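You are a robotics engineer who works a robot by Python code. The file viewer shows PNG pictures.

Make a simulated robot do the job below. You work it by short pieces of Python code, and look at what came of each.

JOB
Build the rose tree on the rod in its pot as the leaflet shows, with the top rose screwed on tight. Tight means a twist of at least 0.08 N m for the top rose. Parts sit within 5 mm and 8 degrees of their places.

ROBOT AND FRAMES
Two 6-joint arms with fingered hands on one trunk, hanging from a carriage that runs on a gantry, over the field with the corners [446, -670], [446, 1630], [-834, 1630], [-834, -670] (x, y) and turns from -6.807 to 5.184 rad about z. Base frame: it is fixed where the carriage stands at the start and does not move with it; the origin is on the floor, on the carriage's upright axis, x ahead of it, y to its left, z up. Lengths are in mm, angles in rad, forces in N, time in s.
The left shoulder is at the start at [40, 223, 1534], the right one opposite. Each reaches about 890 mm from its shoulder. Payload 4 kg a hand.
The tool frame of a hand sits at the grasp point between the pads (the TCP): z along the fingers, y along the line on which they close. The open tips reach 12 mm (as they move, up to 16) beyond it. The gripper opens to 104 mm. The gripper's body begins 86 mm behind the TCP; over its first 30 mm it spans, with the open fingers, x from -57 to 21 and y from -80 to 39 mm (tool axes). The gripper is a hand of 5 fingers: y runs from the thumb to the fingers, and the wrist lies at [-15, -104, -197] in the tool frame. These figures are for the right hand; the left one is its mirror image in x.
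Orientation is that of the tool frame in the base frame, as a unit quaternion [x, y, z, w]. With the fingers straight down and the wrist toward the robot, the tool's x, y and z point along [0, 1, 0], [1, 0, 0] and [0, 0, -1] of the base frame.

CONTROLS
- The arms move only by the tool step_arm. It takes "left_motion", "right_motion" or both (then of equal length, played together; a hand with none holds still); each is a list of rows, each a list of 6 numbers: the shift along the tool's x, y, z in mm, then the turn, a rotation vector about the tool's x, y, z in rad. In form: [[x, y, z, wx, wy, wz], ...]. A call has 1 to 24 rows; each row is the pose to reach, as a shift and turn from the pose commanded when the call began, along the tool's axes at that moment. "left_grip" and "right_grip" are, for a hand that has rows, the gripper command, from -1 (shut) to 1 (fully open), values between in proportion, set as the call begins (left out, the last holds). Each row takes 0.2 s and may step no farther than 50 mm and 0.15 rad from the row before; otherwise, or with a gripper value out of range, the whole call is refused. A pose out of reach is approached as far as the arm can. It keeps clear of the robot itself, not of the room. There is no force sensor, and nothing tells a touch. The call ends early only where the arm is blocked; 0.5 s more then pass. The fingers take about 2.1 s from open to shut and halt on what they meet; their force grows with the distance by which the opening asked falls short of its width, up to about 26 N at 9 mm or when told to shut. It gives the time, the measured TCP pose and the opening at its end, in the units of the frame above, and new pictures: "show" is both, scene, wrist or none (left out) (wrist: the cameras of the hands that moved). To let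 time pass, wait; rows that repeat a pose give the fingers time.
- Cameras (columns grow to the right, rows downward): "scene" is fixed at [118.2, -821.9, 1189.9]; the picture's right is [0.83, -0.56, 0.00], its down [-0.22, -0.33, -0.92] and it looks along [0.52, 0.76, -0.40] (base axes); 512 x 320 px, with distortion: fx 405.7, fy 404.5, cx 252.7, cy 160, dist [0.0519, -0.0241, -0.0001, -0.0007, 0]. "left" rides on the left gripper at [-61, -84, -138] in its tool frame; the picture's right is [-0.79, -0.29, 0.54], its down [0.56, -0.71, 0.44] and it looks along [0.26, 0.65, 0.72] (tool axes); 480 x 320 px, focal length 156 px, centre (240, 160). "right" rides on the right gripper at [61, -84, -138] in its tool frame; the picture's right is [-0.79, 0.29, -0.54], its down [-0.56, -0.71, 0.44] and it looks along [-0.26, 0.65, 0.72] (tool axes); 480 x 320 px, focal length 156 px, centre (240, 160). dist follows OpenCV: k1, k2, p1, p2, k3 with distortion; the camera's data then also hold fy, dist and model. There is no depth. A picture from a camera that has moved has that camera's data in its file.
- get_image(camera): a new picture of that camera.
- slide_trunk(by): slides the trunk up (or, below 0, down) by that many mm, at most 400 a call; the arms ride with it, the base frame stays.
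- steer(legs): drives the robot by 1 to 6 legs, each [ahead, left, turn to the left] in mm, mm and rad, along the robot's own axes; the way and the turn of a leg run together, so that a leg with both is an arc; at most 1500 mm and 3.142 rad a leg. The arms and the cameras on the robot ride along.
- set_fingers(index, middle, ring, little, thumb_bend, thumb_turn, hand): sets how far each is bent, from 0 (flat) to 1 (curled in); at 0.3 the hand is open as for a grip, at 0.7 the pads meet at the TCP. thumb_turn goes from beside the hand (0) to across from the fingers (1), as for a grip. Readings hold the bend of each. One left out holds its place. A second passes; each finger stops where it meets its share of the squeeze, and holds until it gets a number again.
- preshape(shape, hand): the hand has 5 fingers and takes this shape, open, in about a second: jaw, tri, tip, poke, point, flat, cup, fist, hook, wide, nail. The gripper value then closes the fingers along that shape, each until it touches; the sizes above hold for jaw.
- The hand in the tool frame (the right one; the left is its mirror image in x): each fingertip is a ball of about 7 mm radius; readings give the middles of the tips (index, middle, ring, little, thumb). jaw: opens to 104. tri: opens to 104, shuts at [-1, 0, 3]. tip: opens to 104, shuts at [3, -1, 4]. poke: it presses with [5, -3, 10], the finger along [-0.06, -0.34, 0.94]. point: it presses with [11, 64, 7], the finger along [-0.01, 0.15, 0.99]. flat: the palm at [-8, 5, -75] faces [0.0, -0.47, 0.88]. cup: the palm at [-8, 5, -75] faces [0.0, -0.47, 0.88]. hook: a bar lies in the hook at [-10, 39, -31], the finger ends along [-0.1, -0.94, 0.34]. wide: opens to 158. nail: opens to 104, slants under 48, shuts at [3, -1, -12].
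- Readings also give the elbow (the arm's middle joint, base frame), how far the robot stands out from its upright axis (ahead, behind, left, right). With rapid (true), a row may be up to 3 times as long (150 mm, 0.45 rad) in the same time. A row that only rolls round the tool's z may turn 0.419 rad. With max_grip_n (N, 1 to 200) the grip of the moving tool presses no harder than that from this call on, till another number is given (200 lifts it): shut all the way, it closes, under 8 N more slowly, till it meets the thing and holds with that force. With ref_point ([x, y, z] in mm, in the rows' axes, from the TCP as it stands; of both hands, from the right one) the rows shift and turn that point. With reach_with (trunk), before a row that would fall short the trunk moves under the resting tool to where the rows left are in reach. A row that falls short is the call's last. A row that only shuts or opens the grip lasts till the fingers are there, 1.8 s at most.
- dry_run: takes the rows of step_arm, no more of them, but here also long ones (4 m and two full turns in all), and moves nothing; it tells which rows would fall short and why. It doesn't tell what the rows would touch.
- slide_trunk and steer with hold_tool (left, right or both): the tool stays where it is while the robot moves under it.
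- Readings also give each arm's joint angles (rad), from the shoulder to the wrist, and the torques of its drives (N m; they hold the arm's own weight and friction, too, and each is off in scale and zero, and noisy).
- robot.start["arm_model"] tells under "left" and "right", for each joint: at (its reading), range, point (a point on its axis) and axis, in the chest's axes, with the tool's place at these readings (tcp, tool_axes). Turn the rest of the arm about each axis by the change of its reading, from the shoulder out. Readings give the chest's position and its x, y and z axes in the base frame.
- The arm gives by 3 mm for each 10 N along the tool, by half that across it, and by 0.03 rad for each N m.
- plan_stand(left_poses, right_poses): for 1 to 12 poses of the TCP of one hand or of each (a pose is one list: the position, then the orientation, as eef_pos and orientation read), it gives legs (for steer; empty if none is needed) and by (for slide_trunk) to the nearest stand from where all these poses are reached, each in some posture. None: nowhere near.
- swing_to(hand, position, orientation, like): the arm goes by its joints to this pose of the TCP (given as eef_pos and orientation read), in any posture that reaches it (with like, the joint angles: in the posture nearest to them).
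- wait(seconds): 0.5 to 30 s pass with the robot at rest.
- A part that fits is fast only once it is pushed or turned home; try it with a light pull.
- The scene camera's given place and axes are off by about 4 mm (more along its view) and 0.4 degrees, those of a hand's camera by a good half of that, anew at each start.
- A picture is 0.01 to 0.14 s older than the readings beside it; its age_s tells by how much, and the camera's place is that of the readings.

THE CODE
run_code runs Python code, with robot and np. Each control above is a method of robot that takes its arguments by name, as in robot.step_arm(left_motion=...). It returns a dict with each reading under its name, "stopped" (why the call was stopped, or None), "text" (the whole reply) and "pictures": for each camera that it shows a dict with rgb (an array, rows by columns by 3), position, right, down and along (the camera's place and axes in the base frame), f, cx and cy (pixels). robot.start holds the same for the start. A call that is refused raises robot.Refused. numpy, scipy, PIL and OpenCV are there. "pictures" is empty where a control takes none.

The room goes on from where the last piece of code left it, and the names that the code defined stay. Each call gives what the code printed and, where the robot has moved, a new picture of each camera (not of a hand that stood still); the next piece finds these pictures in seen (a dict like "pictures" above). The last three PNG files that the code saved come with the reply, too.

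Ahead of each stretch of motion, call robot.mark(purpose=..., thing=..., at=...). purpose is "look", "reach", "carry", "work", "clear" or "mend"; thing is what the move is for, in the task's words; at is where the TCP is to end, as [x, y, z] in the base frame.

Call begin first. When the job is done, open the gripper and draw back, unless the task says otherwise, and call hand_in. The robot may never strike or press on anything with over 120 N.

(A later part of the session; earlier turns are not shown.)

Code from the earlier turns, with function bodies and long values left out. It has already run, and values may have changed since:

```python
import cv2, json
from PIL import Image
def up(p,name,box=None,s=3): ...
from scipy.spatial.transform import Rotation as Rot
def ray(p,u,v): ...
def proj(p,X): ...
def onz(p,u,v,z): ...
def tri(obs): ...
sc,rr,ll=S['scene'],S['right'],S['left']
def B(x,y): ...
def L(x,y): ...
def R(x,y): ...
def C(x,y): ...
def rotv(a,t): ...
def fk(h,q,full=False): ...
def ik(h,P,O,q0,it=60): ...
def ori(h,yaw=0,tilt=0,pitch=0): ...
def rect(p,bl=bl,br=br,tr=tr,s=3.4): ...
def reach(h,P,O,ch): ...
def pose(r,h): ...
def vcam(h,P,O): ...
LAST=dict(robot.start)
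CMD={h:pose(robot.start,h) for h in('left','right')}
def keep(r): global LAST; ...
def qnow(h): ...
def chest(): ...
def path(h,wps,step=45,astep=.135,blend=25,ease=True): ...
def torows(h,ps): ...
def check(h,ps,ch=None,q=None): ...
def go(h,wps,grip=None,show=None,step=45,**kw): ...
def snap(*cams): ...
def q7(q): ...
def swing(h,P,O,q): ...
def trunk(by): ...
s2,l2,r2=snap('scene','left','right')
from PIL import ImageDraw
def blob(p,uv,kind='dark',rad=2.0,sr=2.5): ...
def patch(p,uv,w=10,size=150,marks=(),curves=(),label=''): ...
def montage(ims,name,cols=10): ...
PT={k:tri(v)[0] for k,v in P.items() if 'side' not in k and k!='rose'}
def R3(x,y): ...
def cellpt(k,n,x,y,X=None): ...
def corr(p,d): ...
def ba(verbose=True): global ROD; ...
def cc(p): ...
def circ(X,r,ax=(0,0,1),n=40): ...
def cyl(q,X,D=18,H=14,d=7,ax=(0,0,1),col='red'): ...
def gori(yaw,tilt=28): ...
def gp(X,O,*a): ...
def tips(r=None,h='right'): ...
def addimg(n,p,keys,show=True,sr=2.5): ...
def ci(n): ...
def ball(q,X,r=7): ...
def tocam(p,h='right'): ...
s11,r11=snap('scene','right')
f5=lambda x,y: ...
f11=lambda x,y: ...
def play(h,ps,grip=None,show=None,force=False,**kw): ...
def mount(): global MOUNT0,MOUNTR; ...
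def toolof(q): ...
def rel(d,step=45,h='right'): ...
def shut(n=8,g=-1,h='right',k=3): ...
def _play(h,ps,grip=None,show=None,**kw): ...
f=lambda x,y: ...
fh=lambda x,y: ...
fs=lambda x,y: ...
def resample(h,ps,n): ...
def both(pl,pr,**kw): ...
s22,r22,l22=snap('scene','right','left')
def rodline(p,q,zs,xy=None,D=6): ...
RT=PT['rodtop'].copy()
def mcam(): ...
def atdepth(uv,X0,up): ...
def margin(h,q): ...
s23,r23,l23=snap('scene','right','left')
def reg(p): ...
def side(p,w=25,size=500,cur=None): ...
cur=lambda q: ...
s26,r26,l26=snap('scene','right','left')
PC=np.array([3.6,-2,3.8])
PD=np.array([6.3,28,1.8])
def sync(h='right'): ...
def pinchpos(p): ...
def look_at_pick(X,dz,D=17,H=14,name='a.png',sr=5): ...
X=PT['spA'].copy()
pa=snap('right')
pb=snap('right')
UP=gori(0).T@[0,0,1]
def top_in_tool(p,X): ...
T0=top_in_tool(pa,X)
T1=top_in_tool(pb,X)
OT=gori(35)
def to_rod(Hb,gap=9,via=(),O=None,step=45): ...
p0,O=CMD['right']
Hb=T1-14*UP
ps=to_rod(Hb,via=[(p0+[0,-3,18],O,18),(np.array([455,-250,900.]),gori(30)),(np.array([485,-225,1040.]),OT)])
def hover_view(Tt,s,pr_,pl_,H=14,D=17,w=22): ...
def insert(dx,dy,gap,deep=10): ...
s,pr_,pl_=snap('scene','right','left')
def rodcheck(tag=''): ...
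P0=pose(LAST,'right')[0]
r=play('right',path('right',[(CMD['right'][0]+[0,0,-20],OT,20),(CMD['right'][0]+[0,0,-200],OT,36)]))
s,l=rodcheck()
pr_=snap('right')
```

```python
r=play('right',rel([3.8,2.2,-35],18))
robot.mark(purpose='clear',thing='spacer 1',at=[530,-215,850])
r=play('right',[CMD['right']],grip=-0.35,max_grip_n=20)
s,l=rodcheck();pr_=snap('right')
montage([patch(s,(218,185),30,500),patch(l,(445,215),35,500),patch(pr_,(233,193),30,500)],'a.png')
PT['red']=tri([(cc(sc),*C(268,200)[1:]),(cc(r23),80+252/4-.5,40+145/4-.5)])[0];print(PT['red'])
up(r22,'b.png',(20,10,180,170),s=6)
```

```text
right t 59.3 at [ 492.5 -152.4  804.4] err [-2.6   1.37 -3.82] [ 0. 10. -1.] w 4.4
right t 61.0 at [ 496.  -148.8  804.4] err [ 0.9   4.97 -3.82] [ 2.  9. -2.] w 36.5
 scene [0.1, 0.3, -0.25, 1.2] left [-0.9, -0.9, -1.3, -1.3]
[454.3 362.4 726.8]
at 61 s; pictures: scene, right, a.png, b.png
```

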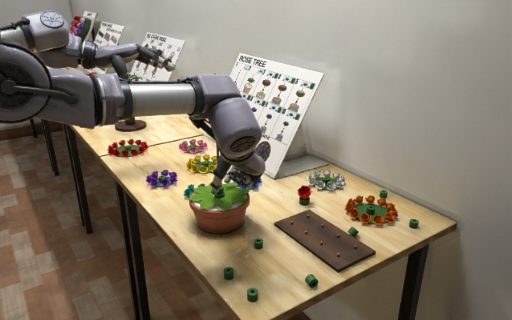

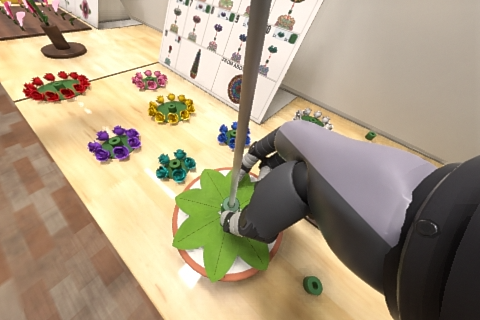

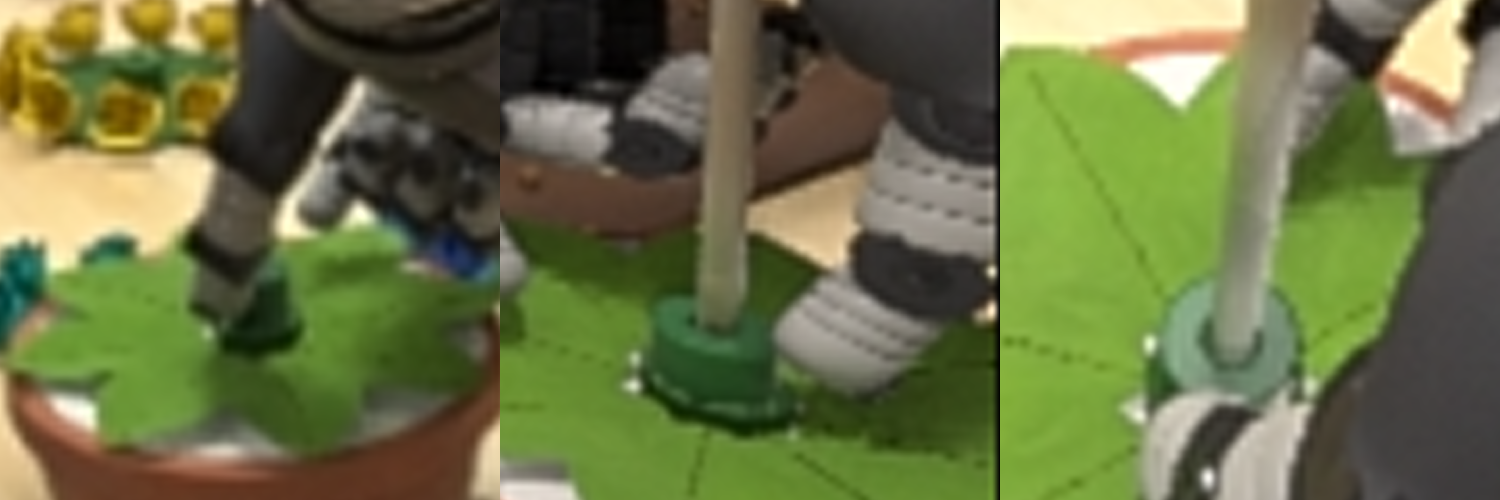

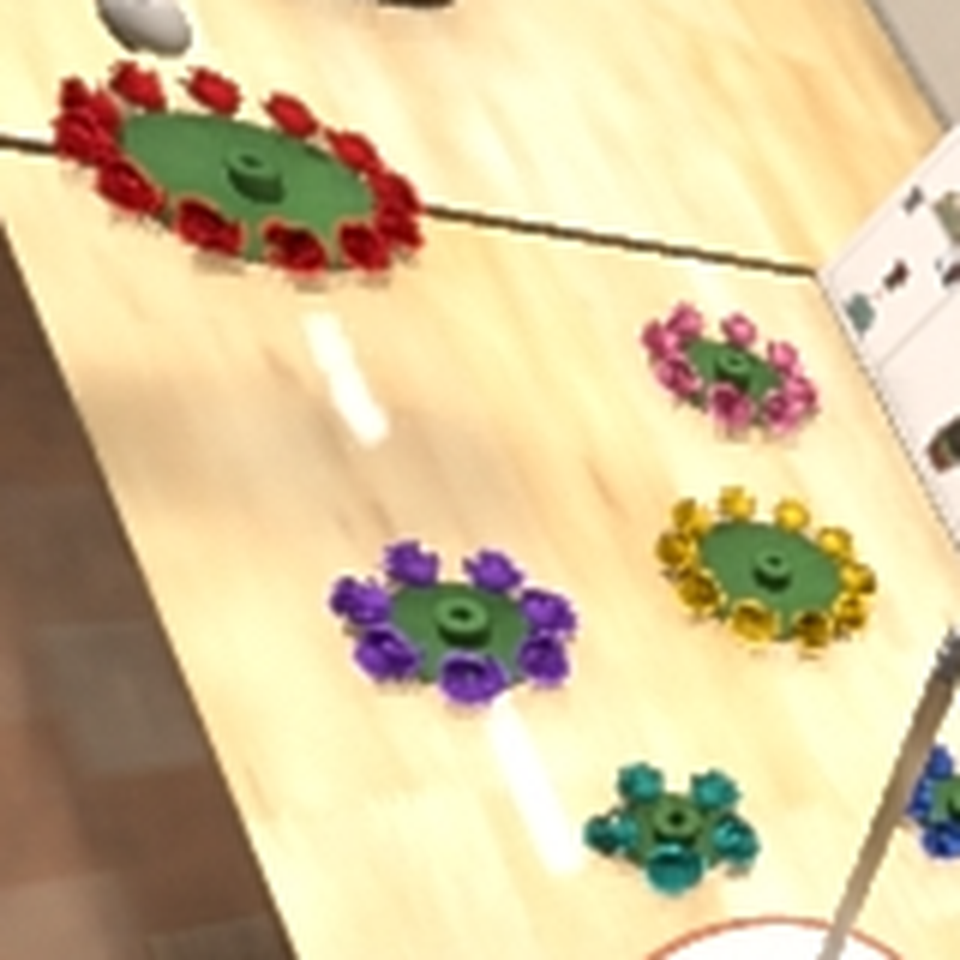

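```python
q=cc(s);print(onz(q,130,126,725))
b=onz(q,130,126,725)
for uv in[(124,76),(108,78),(140,78),(126,70)]:
    o,d=ray(q,*uv);t=((b-o)[:2]@d[:2])/(d[:2]@d[:2]);print((o+t*d).round())
Pl,Ol_=pose(LAST,'left');print((Pl+np.array(LAST['left_fingertips'])@Ol_.T).round())
up(s2,'a.png',(20,0,220,160),s=6)
PT['red']=onz(ci('r22'),20+250/6-.5,10+162/6-.5,PT['yellow'][2]);print(PT['red'],PT['yellow'])
for cy in(380,420,460,500,540):
    print(cy,[round(float(reach('right',gp(PT['red']-[0,0,4],gori(y))[0],gori(y),chest()+[0,cy,0])[0]),2) for y in(15,25,35,45)])
```

```text
[533.08 575.46 725.  ]
[535. 575. 903.]
[485. 588. 900.]
[583. 559. 894.]
[543. 572. 923.]
[[ 515.  121. 1010.]
 [ 521.  139. 1002.]
 [ 523.  160.  997.]
 [ 516.  190. 1000.]
 [ 420.  128.  940.]]
[453.71 359.88 734.52] [590.39 119.23 734.52]
380 [-0.18, -0.1, -0.03, 0.02]
420 [-0.02, 0.05, 0.12, 0.16]
460 [0.13, 0.21, 0.27, 0.3]
500 [0.3, 0.37, 0.42, 0.45]
540 [0.47, 0.53, 0.57, 0.59]
at 61 s; pictures: a.png
```

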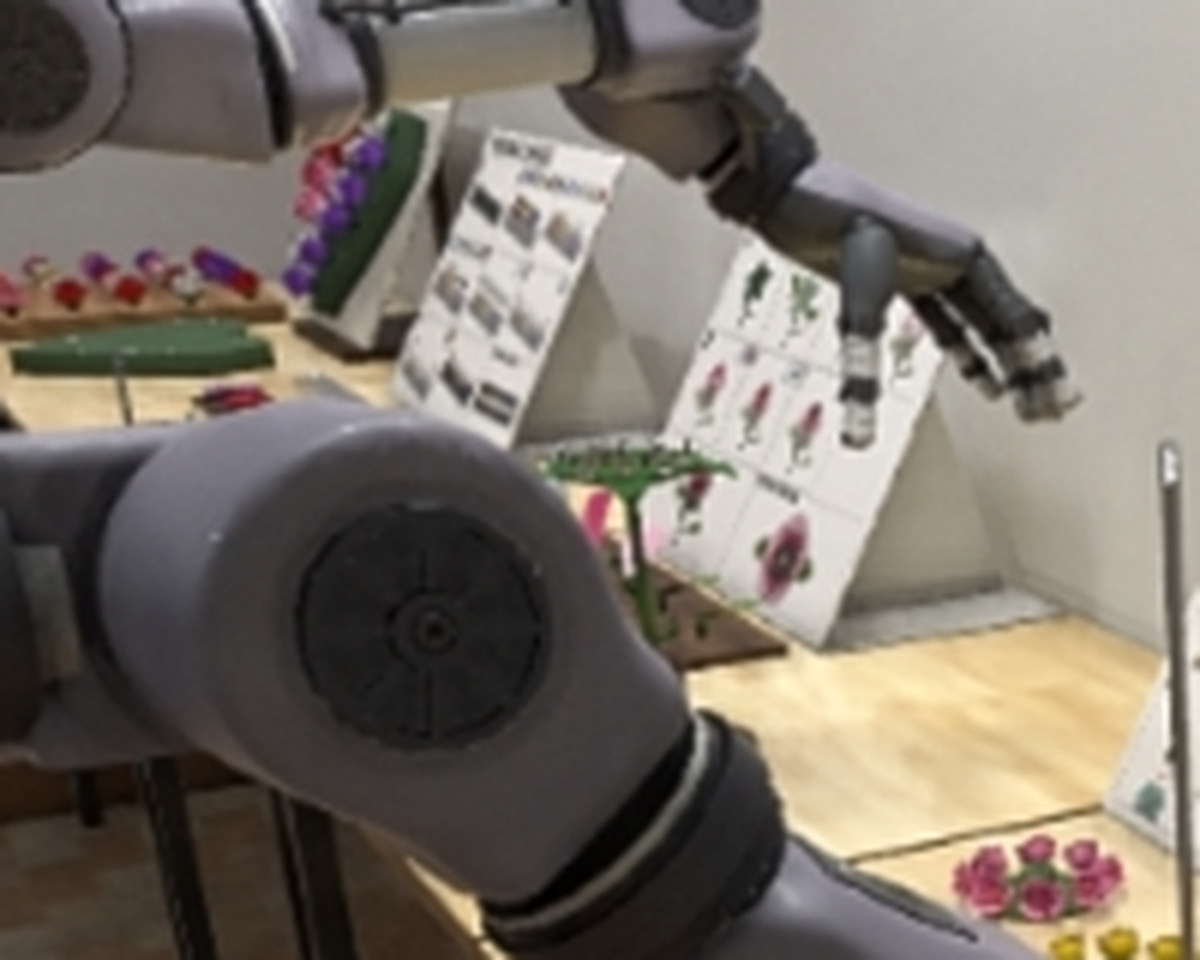

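```python
def drive(dx,dy):
    r=keep(robot.steer(legs=[[float(dx),float(dy),0.]]));sync('left');sync('right');print('steer',r['time'],r['robot x, y, heading'],r['chest position'],r['chest axes'][0],r['right_eef_pos']);return r
def off_rod(k=42,up=14):
    p0,O=CMD['right'];d=O@PD;d/=np.linalg.norm(d);return (p0+np.cross(d,[0,0,1])*k+[0,0,up],O,30)
sync();O=gori(25)
ps=path('right',[off_rod(),(np.array([470,-215,835.]),gori(32)),(np.array([368,-200,830.]),O)]);r=play('right',ps)
robot.mark(purpose='reach',thing='red ring',at=PT['red'].tolist())
drive(0,490)
pr_=snap('right');q=cc(pr_);uv=proj(q,PT['red'])[0];b=blob(pr_,uv,'dark',2.5,5);print(onz(q,*b,PT['red'][2]))
patch(pr_,uv,70,800,curves=cyl(q,onz(q,*b,PT['red'][2]),17,13)).save('a.png')
```

```text
right t 62.9 at [ 364.2 -199.7  833. ] err [-3.8  0.3  3. ] [ 2.  7. -3.] w 35.5
steer 66.1 [-0.5, 494.8, 0.009] [-1.3, 496.6, 1410.0] [1.0, 0.0062, 0.0] [364.2, 297.1, 832.7]
[454.05 364.51 734.52]
at 66 s; pictures: scene, right, left, a.png
```

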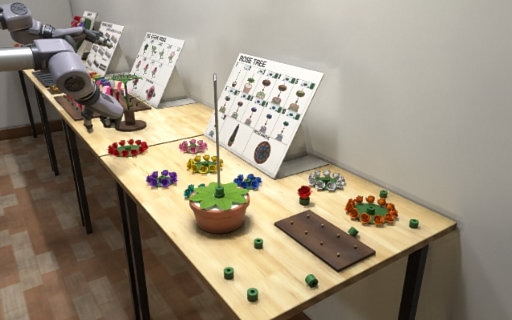

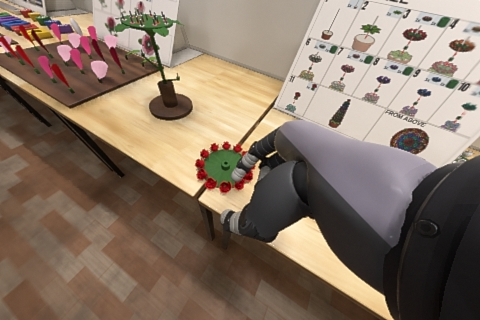

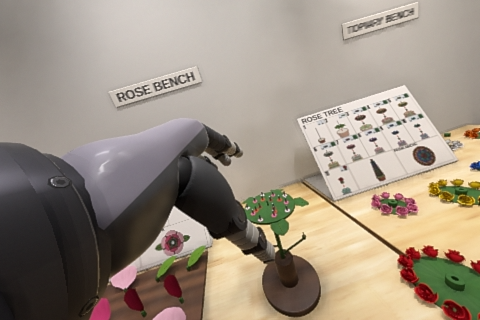

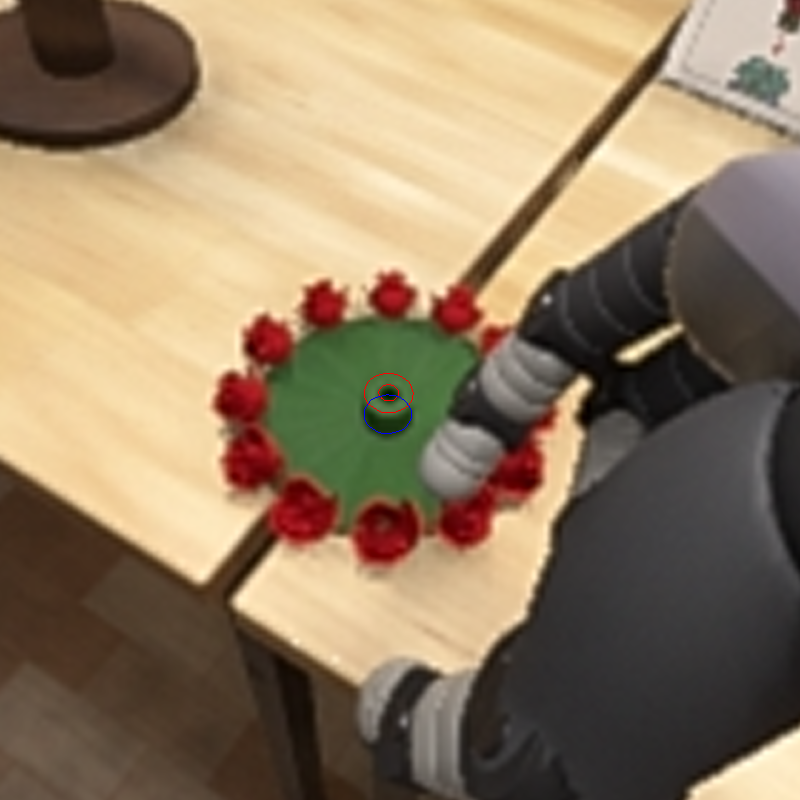

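```python
HEAD=0.0
def fixhead():
    global HEAD
    a=np.array(LAST['chest axes'])[0];h_=np.arctan2(a[1],a[0]);Rz=Rot.from_euler('z',h_-HEAD).as_matrix();HEAD=h_
    for h in CMD: CMD[h]=(CMD[h][0],Rz@CMD[h][1])
fixhead()
_drive=drive
def drive(dx,dy):
    "base-frame shift, also turning back to heading 0"
    c,s_=np.cos(HEAD),np.sin(HEAD)
    r=keep(robot.steer(legs=[[float(c*dx+s_*dy),float(-s_*dx+c*dy),0.]]));fixhead();sync('left');sync('right');print('steer',r['time'],r['robot x, y, heading'],r['chest position'],round(HEAD,4),r['right_eef_pos']);return r
s27,l27=snap('scene','left');r27=pr_
X=np.array([454,364.,734.5]);ims=[]
def ringm(q,X,R_,z,col): return (proj(q,circ(np.r_[X[:2],z],R_,n=80)),col)
for p,X,w,R_ in((s27,X,25,53),(l27,X,60,53),(r27,X,35,53),(s27,PT['orange'],32,48),(l26,PT['teal'],35,23),(r11,PT['orange'],32,48)):
    q=cc(p);ims.append(patch(p,proj(q,X)[0],w,510,curves=cyl(q,X,17,13)+[ringm(q,X,R_,746,'cyan'),ringm(q,X,R_-5,721.5,'white')]))
montage(ims,'a.png',3)
```

```text
at 66 s; pictures: a.png
```

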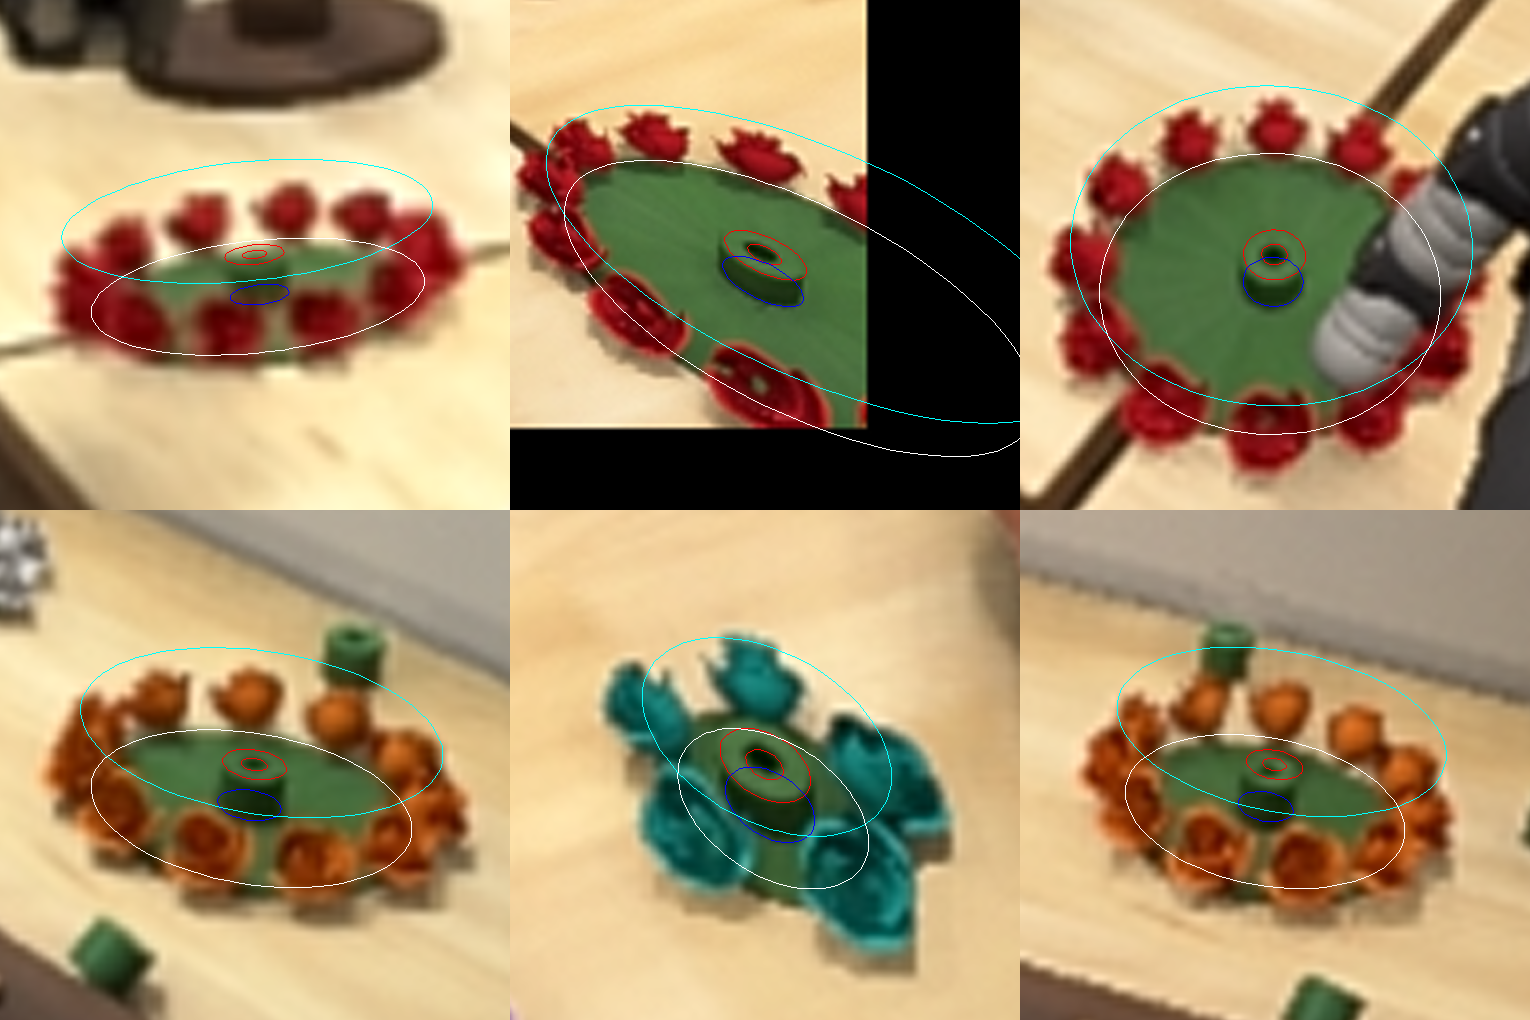

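```python
PT['red']=np.array([454,364.,734.5]);X=PT['red'];O=gori(25,22)
ps=path('right',[gp(X+[-8,-5,42],O),gp(X+[0,0,18],O,24),gp(X+[0,0,-1],O,11)])
r=play('right',ps,grip=-0.46,max_grip_n=20)
d,p=look_at_pick(X,2.0,H=13);print(r['right_joint torques'])
```

```text
right t 67.6 at [456.4 358.6 735.4] err [-0.59 -1.18 -0.25] [6. 5. 3.] w 25.9
top [453.74 364.11 734.5 ] pinch [451.56 362.21 732.54] shift [ 2.18  1.9  -0.04] along 2.78 left 0.8
[8.72, -1.33, 0.05, 6.74, -0.29, 0.26, 0.07]
at 68 s; pictures: scene, right, a.png
```

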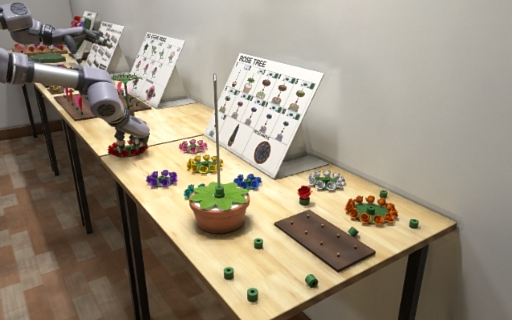

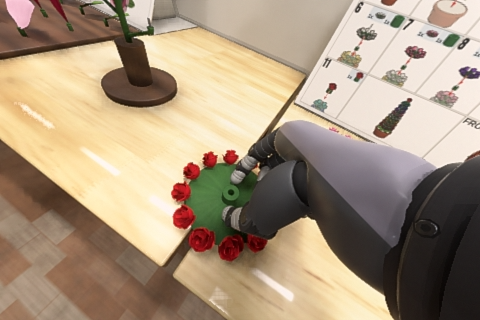

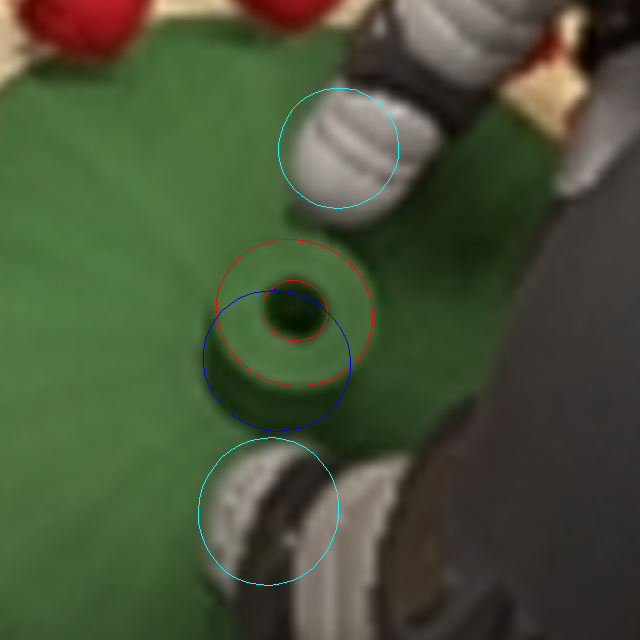

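```python
m=mcam();print(proj(m,PC));UP=gori(0,22).T@[0,0,1]
PCV=atdepth((232.0,194.6),PC,UP);print(PCV)
def pinchpos(p):
    Pe,Oe=toolof(cc(p));return Pe+Oe@PCV
d,p=look_at_pick(X,2.0,H=13)
r=play('right',rel([d[0],d[1],0]))
pa=snap('right');print(pinchpos(pa))
shut(8,k=4);pb=snap('right');print(LAST['right_joint torques'])
T0=top_in_tool(pa,X);T1=top_in_tool(pb,X);print(T0,T1,(T1-PC)@UP)
montage([patch(p,(233,193),25,500,curves=cyl(mcam(),T,17,13,ax=UP)) for p,T in((pa,T0),(pb,T1))],'a.png')
```

```text
[[230.72 195.34]]
[ 2.68 -0.65  3.4 ]
top [453.74 364.11 734.5 ] pinch [453.09 361.51 732.53] shift [ 0.65  2.59 -0.03] along 1.68 left 2.08
right t 68.2 at [456.1 362.3 735.3] err [-1.53 -0.07 -0.35] [5. 8. 3.] w 25.9
[453.91 364.7  732.53]
right t 70.2 at [456.1 362.2 735.5] err [-1.53 -0.17 -0.15] [ 2. 11. -1.] w 12.9
[ 7.2 12.7  4.3] [ -1.3 -14.3   3.4] mid [ 2.95 -0.8   3.85] dist 28.3
[9.11, -0.79, 0.13, 6.38, -0.27, 0.4, -0.05]
[ 3.92 -0.41  1.76] [3.48 0.71 1.78] 1.7711850384850534
at 70 s; pictures: scene, right, a.png
```

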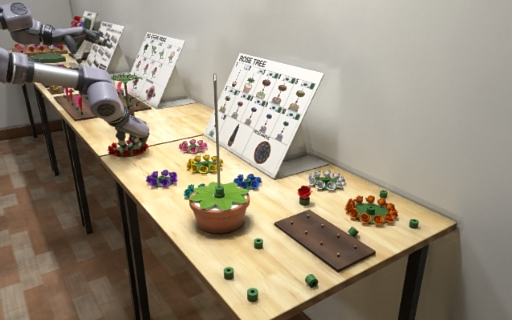

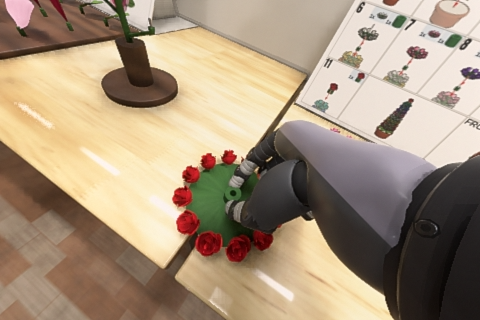

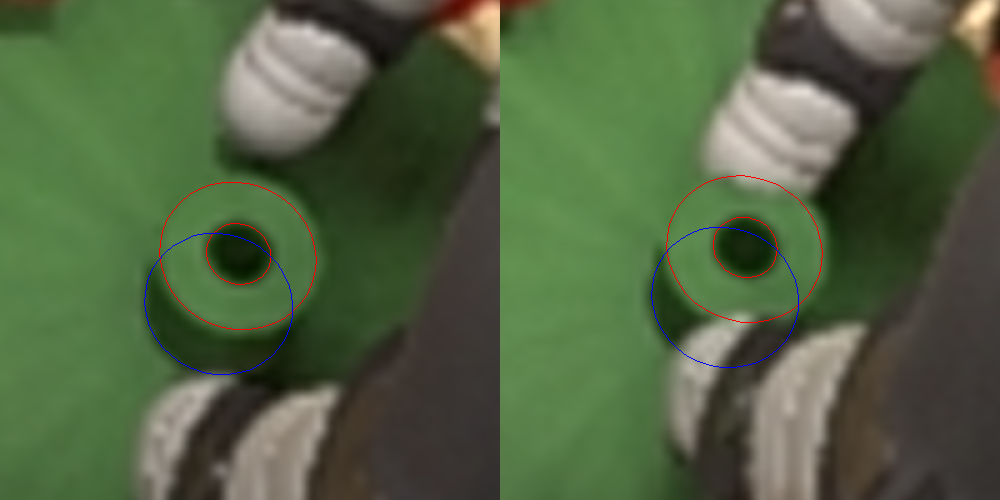

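```python
robot.mark(purpose='carry',thing='red ring',at=[483,-153,816])
p0,O=CMD['right'];r=play('right',[(p0+[0,0,z],O) for z in(6,16,32)])
pc=snap('right');Tt=T1
def ringcur(Tt,R_,up): return cyl(mcam(),Tt,17,15,ax=up)+[(proj(mcam(),circ(Tt-4*up,R_,up,80)),'cyan')]
montage([patch(p,(225,200),65,750,curves=ringcur(T1,53,UP)) for p in(pb,pc)],'a.png')
```

```text
right t 71.3 at [457.9 361.1 767.3] err [ 0.27 -1.27 -0.35] [1. 6. 1.] w 14.2
at 71 s; pictures: scene, right, a.png
```

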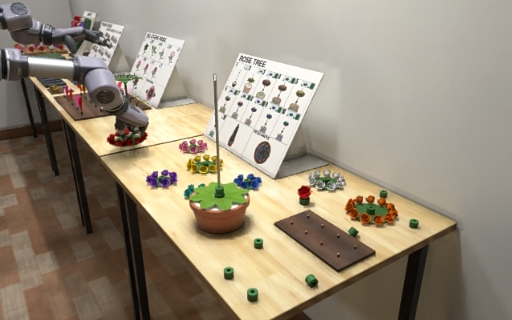

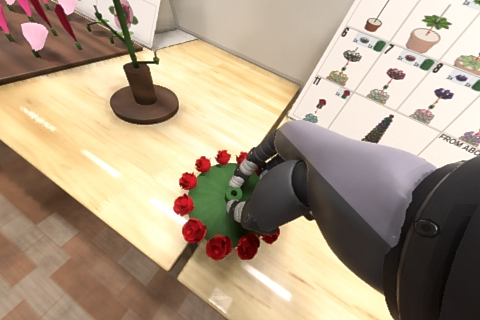

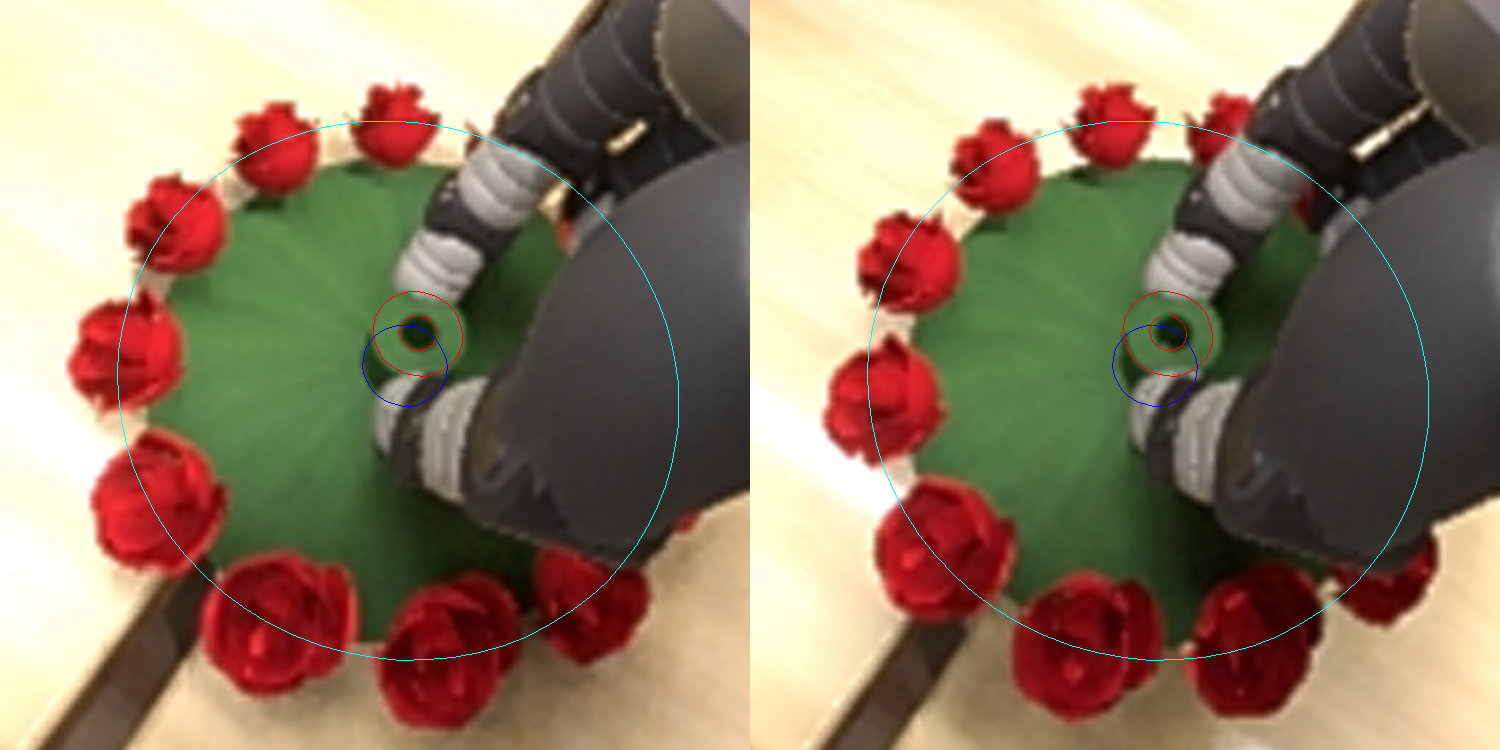

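```python
sync('left');sync();Pl,Ol_=CMD['left'];Rz=Rot.from_euler('z',-9,degrees=True).as_matrix();cp=Pl+Ol_@[-30,-60,-90]
pl=path('left',[(cp+Rz@(Pl-cp),Rz@Ol_)])
OT=gori(35,22);Hb=Tt-15*UP;ch=chest()
tg=RT+[0,0,24]-OT@Hb+np.r_[ch[:2],0]
p0,O=CMD['right']
pr=path('right',[(p0+[3,0,35],O,30),(tg,OT,42)])
r=both(pl,pr)
pd_=snap('right')
drive(-chest()[0],-chest()[1])
s,pr_,pl_=snap('scene','right','left')
def retop(p,Tt,up,sr=3):
    b=blob(p,proj(mcam(),Tt)[0],'dark',3.2,sr);return atdepth(b,Tt,up)
Tt=retop(pr_,T1,UP);print(Tt)
hover_view(Tt,s,pr_,pl_,H=15,w=55)
```

```text
8 (0.0, 0.02, array([-0.27, -0.12,  2.05,  0.75, -0.71, -0.51])) (0.21, 0.13, array([ 0.27, -0.01,  2.08,  0.52, -1.8 ,  0.01]))
Traceback (most recent call last):
  File "code57", line 7, in <module>
    r=both(pl,pr)
  File "code36", line 6, in both
    a,b=check('left',pl),check('right',pr);print(n,a,b);assert a[0]>0 and b[0]>0
                                                               ^^^^^^^^^^^^^^^^^
AssertionError
at 71 s; pictures: none, as the robot has not moved
```

```python
def both(pl,pr,**kw):
    n=max(len(pl),len(pr));pl=resample('left',pl,n) if len(pl)<n else pl;pr=resample('right',pr,n) if len(pr)<n else pr
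    t=robot.dry_run(left_motion=torows('left',pl),right_motion=torows('right',pr))['text']
    if 'fall short' in t: raise RuntimeError(t)
    r=keep(robot.step_arm(left_motion=torows('left',pl),right_motion=torows('right',pr),**kw));CMD['left']=pl[-1];CMD['right']=pr[-1]
    for h in CMD: print(h,r['time'],pose(r,h)[0],pose(r,h)[0]-CMD[h][0],r[h+'_gripper_width'])
    if r['stopped'] or 'out of reach' in r['text']: raise RuntimeError(r['text'])
    return r
r=both(pl,pr)
pd_=snap('right')
drive(-chest()[0],-chest()[1])
s,pr_,pl_=snap('scene','right','left')
def retop(p,Tt,up,sr=3):
    b=blob(p,proj(mcam(),Tt)[0],'dark',3.2,sr);return atdepth(b,Tt,up)
Tt=retop(pr_,T1,UP);print(Tt)
hover_view(Tt,s,pr_,pl_,H=15,w=55)
```

```text
left 73.3 [461.2 613.3 973.5] [-1.29  1.01 -2.1 ] 103.8
right 73.3 [ 483.3  340.7 1074.1] [ 0.38  0.65 -3.79] 14.4
steer 76.0 [-0.5, 6.3, 0.001] [-0.2, 1.9, 1409.5] -0.0001 [482.1, -157.7, 1073.5]
[3.35 1.41 1.71]
by own camera: bottom - tip [-1.23 -1.79 20.73]
by reading [-1.39 -0.72 19.6 ]
rod offsets px [(800, -1.25, 11), (830, -1.9, 7), (860, -2.3, 5), (890, 0.65, 1), (920, 2.45, 1), (950, 0.95, 2)]
at 76 s; pictures: scene, right, left, a.png
```

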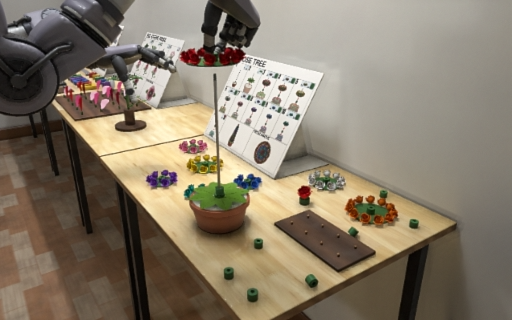

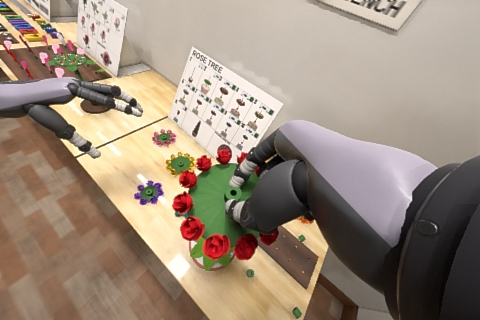

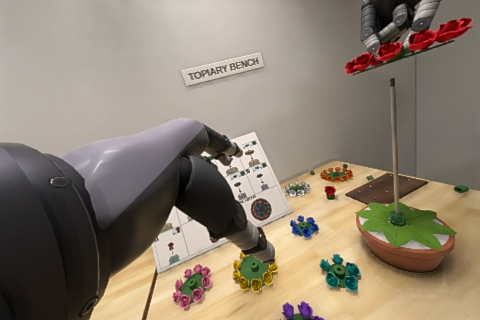

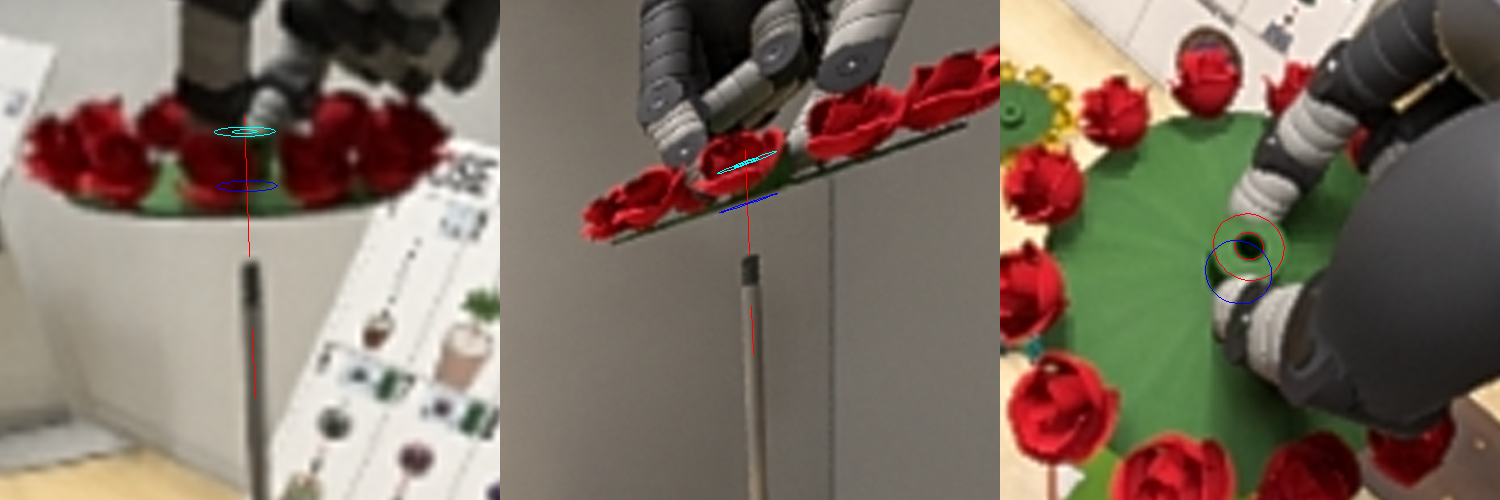

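```python
def rodview(p,W,z0,z1,s):
    q=reg(p);c=q['position'];v=(RT-c)[:2];Ld=np.linalg.norm(v);a0=np.arctan2(v[1],v[0])
    u=(np.arange(int(2*W*s))+.5)/s-W;z=z1-(np.arange(int((z1-z0)*s))+.5)/s;U,Z=np.meshgrid(u,z);a=a0-U/Ld
    X=np.stack([c[0]+Ld*np.cos(a),c[1]+Ld*np.sin(a),RT[2]+Z],-1);uv=proj(q,X.reshape(-1,3)).reshape(*U.shape,2).astype(np.float32)
    im=Image.fromarray(cv2.remap(p['rgb'],uv[...,0],uv[...,1],cv2.INTER_CUBIC));d=ImageDraw.Draw(im);Hh_=im.height
    for k in range(-int(W//5)*5,int(W)+1,5):
        x=(k+W)*s;d.line([x,Hh_-(14 if k%10==0 else 7),x,Hh_],fill='yellow')
        if k%10==0: d.text((x-6,Hh_-26),str(k),fill='yellow')
    for zz in np.arange(z0,z1,2.): d.line([W*s,(z1-zz)*s,W*s,(z1-zz-.8)*s],fill='cyan')
    d.line([0,z1*s,12,z1*s],fill='cyan');d.line([2*W*s-12,z1*s,2*W*s,z1*s],fill='cyan')
    return im,np.array([np.sin(a0),-np.cos(a0)])
def sideviews(s_,l_,W=62,z0=-18,z1=32,sc_=12,name='a.png'):
    global NS,NL
    a,NS=rodview(s_,W,z0,z1,sc_);b,NL=rodview(l_,W,z0,z1,sc_);montage([a,b],name,1 if W>35 else 2);print('centre px',W*sc_,'px/mm',sc_,'tip row',z1*sc_)
def solve(us,ul): return np.linalg.solve(np.array([NS,NL]),[us,ul])
r=play('right',rel([1.3,1.3,-14],8))
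s,pr_,pl_=snap('scene','right','left')
Pe,Oe=toolof(cc(pr_));print(Pe+Oe@(Tt-15*UP)-RT);Pp,Oo=pose(LAST,'right');print(Pp+Oo@(Tt-15*UP)-RT)
sideviews(s,pl_)
```

```text
right t 76.8 at [ 483.9 -154.  1060. ] err [0.5 2.4 0.5] [-1. 11. -3.] w 14.4
[0.5  2.13 7.74]
[0.25 2.96 6.1 ]
centre px 744 px/mm 12 tip row 384
at 77 s; pictures: scene, right, a.png
```

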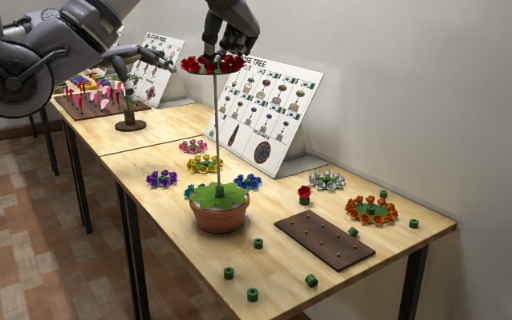

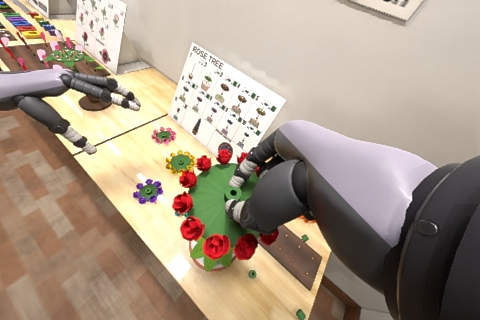

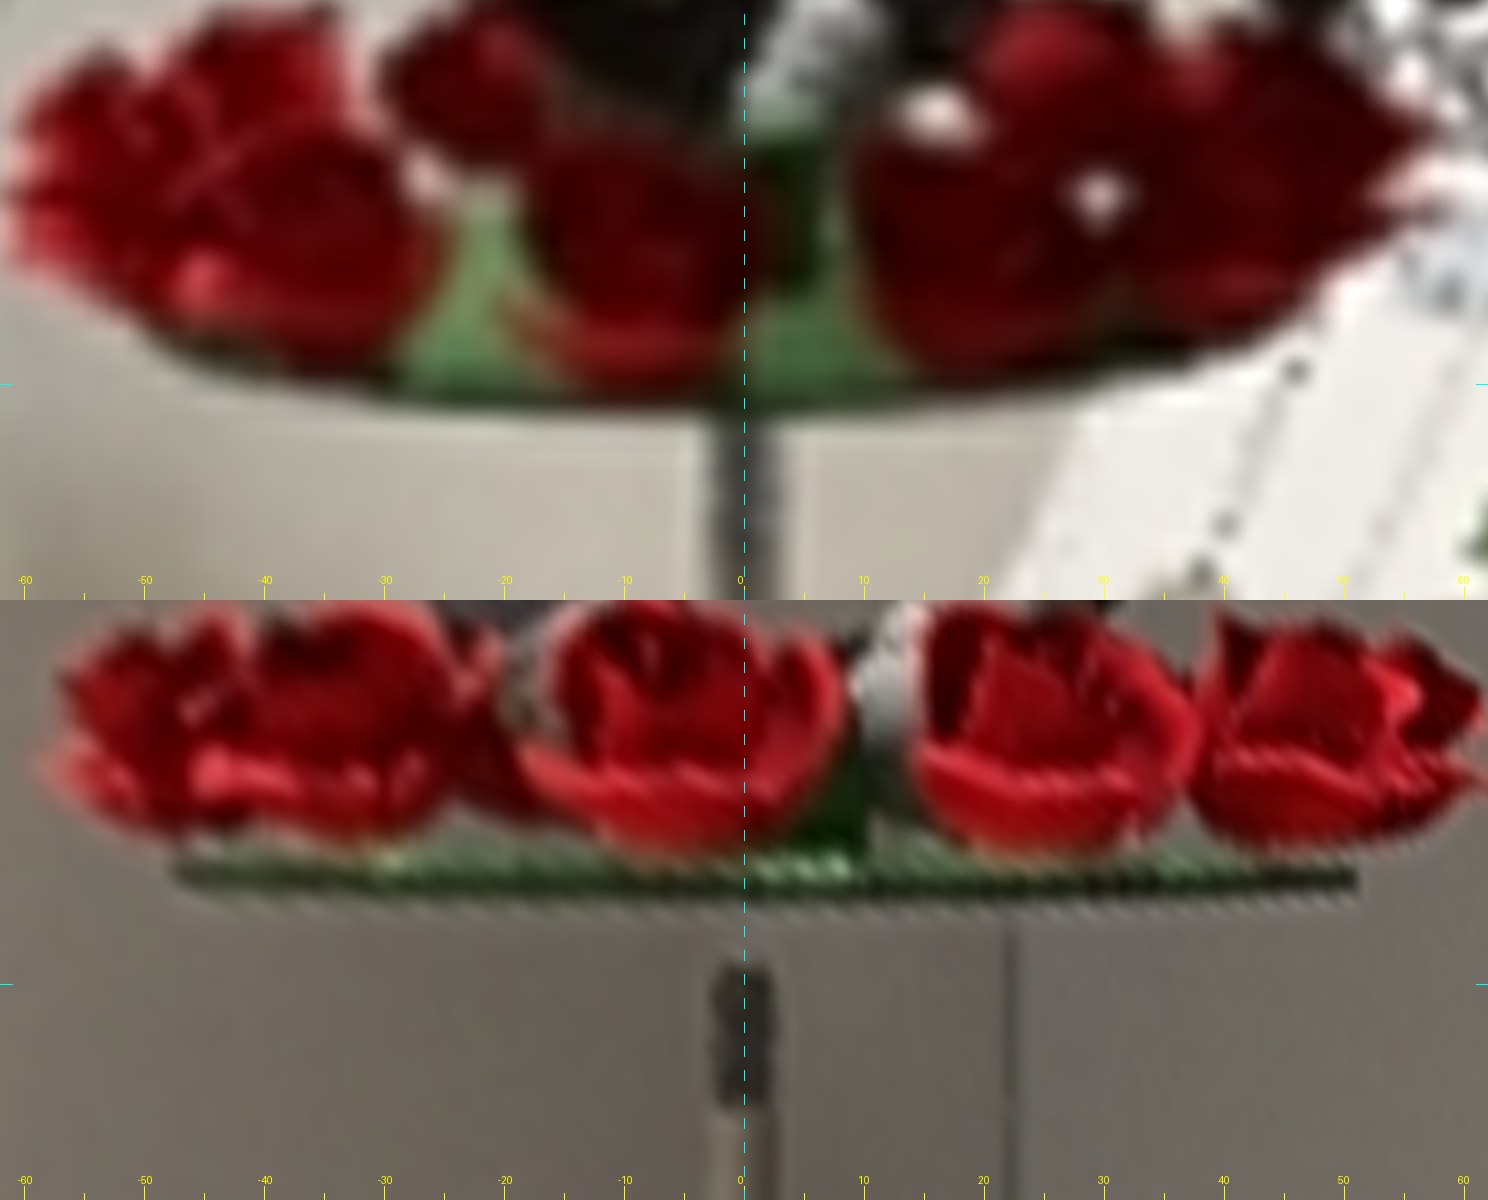

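```python
e=solve(-1.8,1.9);print(e)
insert(-e[0],-e[1],5.6,12)
def after(W=62,z0=-30,z1=20,sc_=8):
    global s,pr_,pl_
    s,pr_,pl_=snap('scene','right','left');sideviews(s,pl_,W,z0,z1,sc_);patch(pr_,(233,193),25,500,curves=cyl(mcam(),Tt,17,14,ax=UP)).save('b.png')
after()
```

```text
[-2.13 -0.14]
right t 78.2 at [ 486.4 -155.7 1043.5] err [0.87 0.56 1.6 ] [-1. 11. -3.] w 14.4
[11.12, -0.04, 0.17, 6.31, -0.16, 0.64, -0.02]
centre px 496 px/mm 8 tip row 160
at 78 s; pictures: scene, right, a.png, b.png
```

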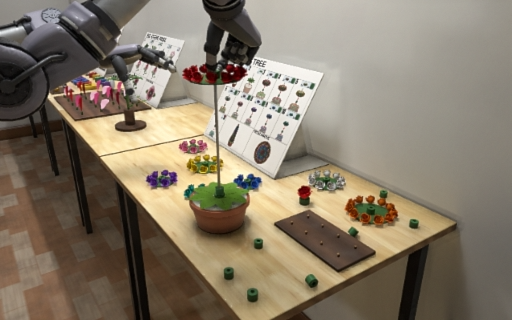

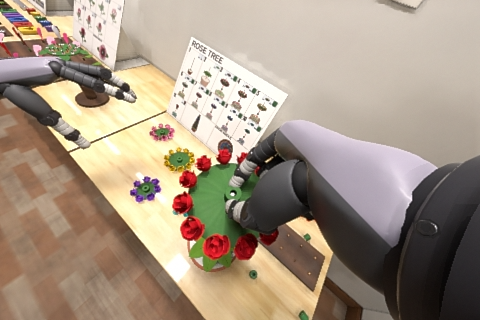

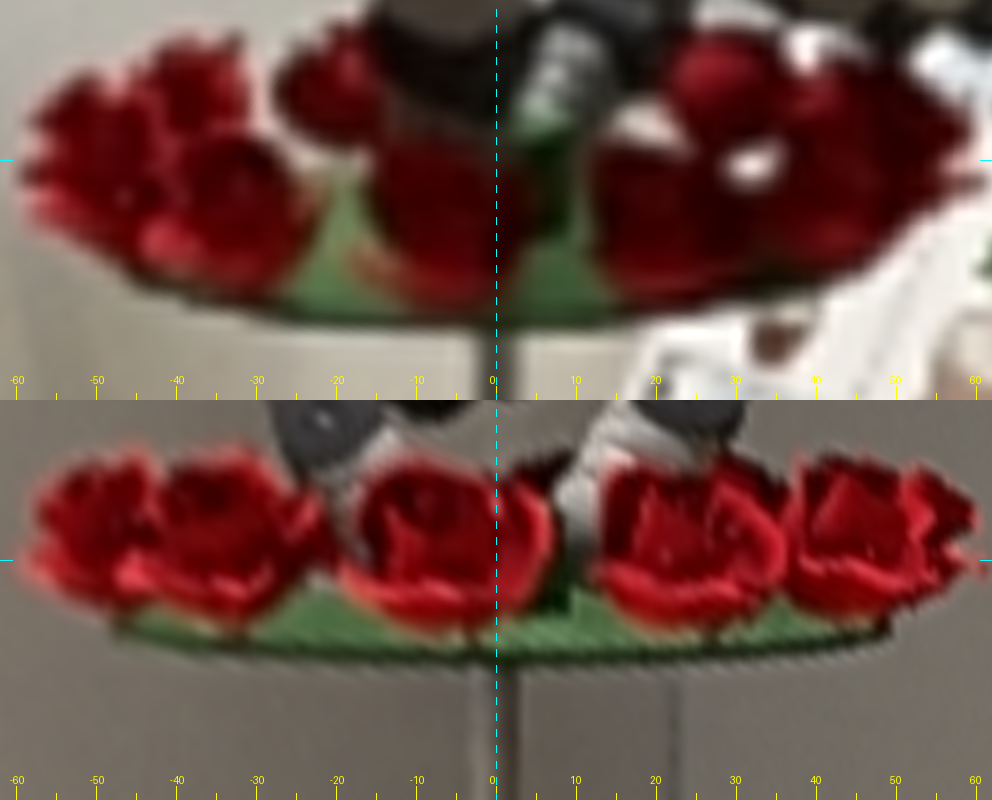

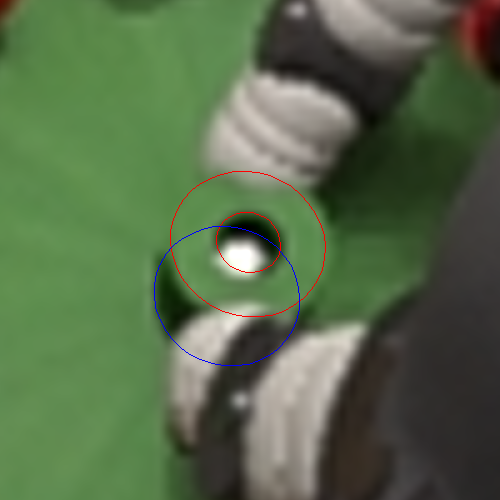

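```python
m=mcam();cv=[]
for tl,col in((28,'green'),(22,'red'),(15,'blue')):
    u=gori(0,tl).T@[0,0,1];cv.append((proj(m,Tt+np.outer(np.linspace(0,150,30),u)),col))
patch(pr_,(260,130),110,800,curves=cv).save('a.png')
```

```text
at 78 s; pictures: a.png
```

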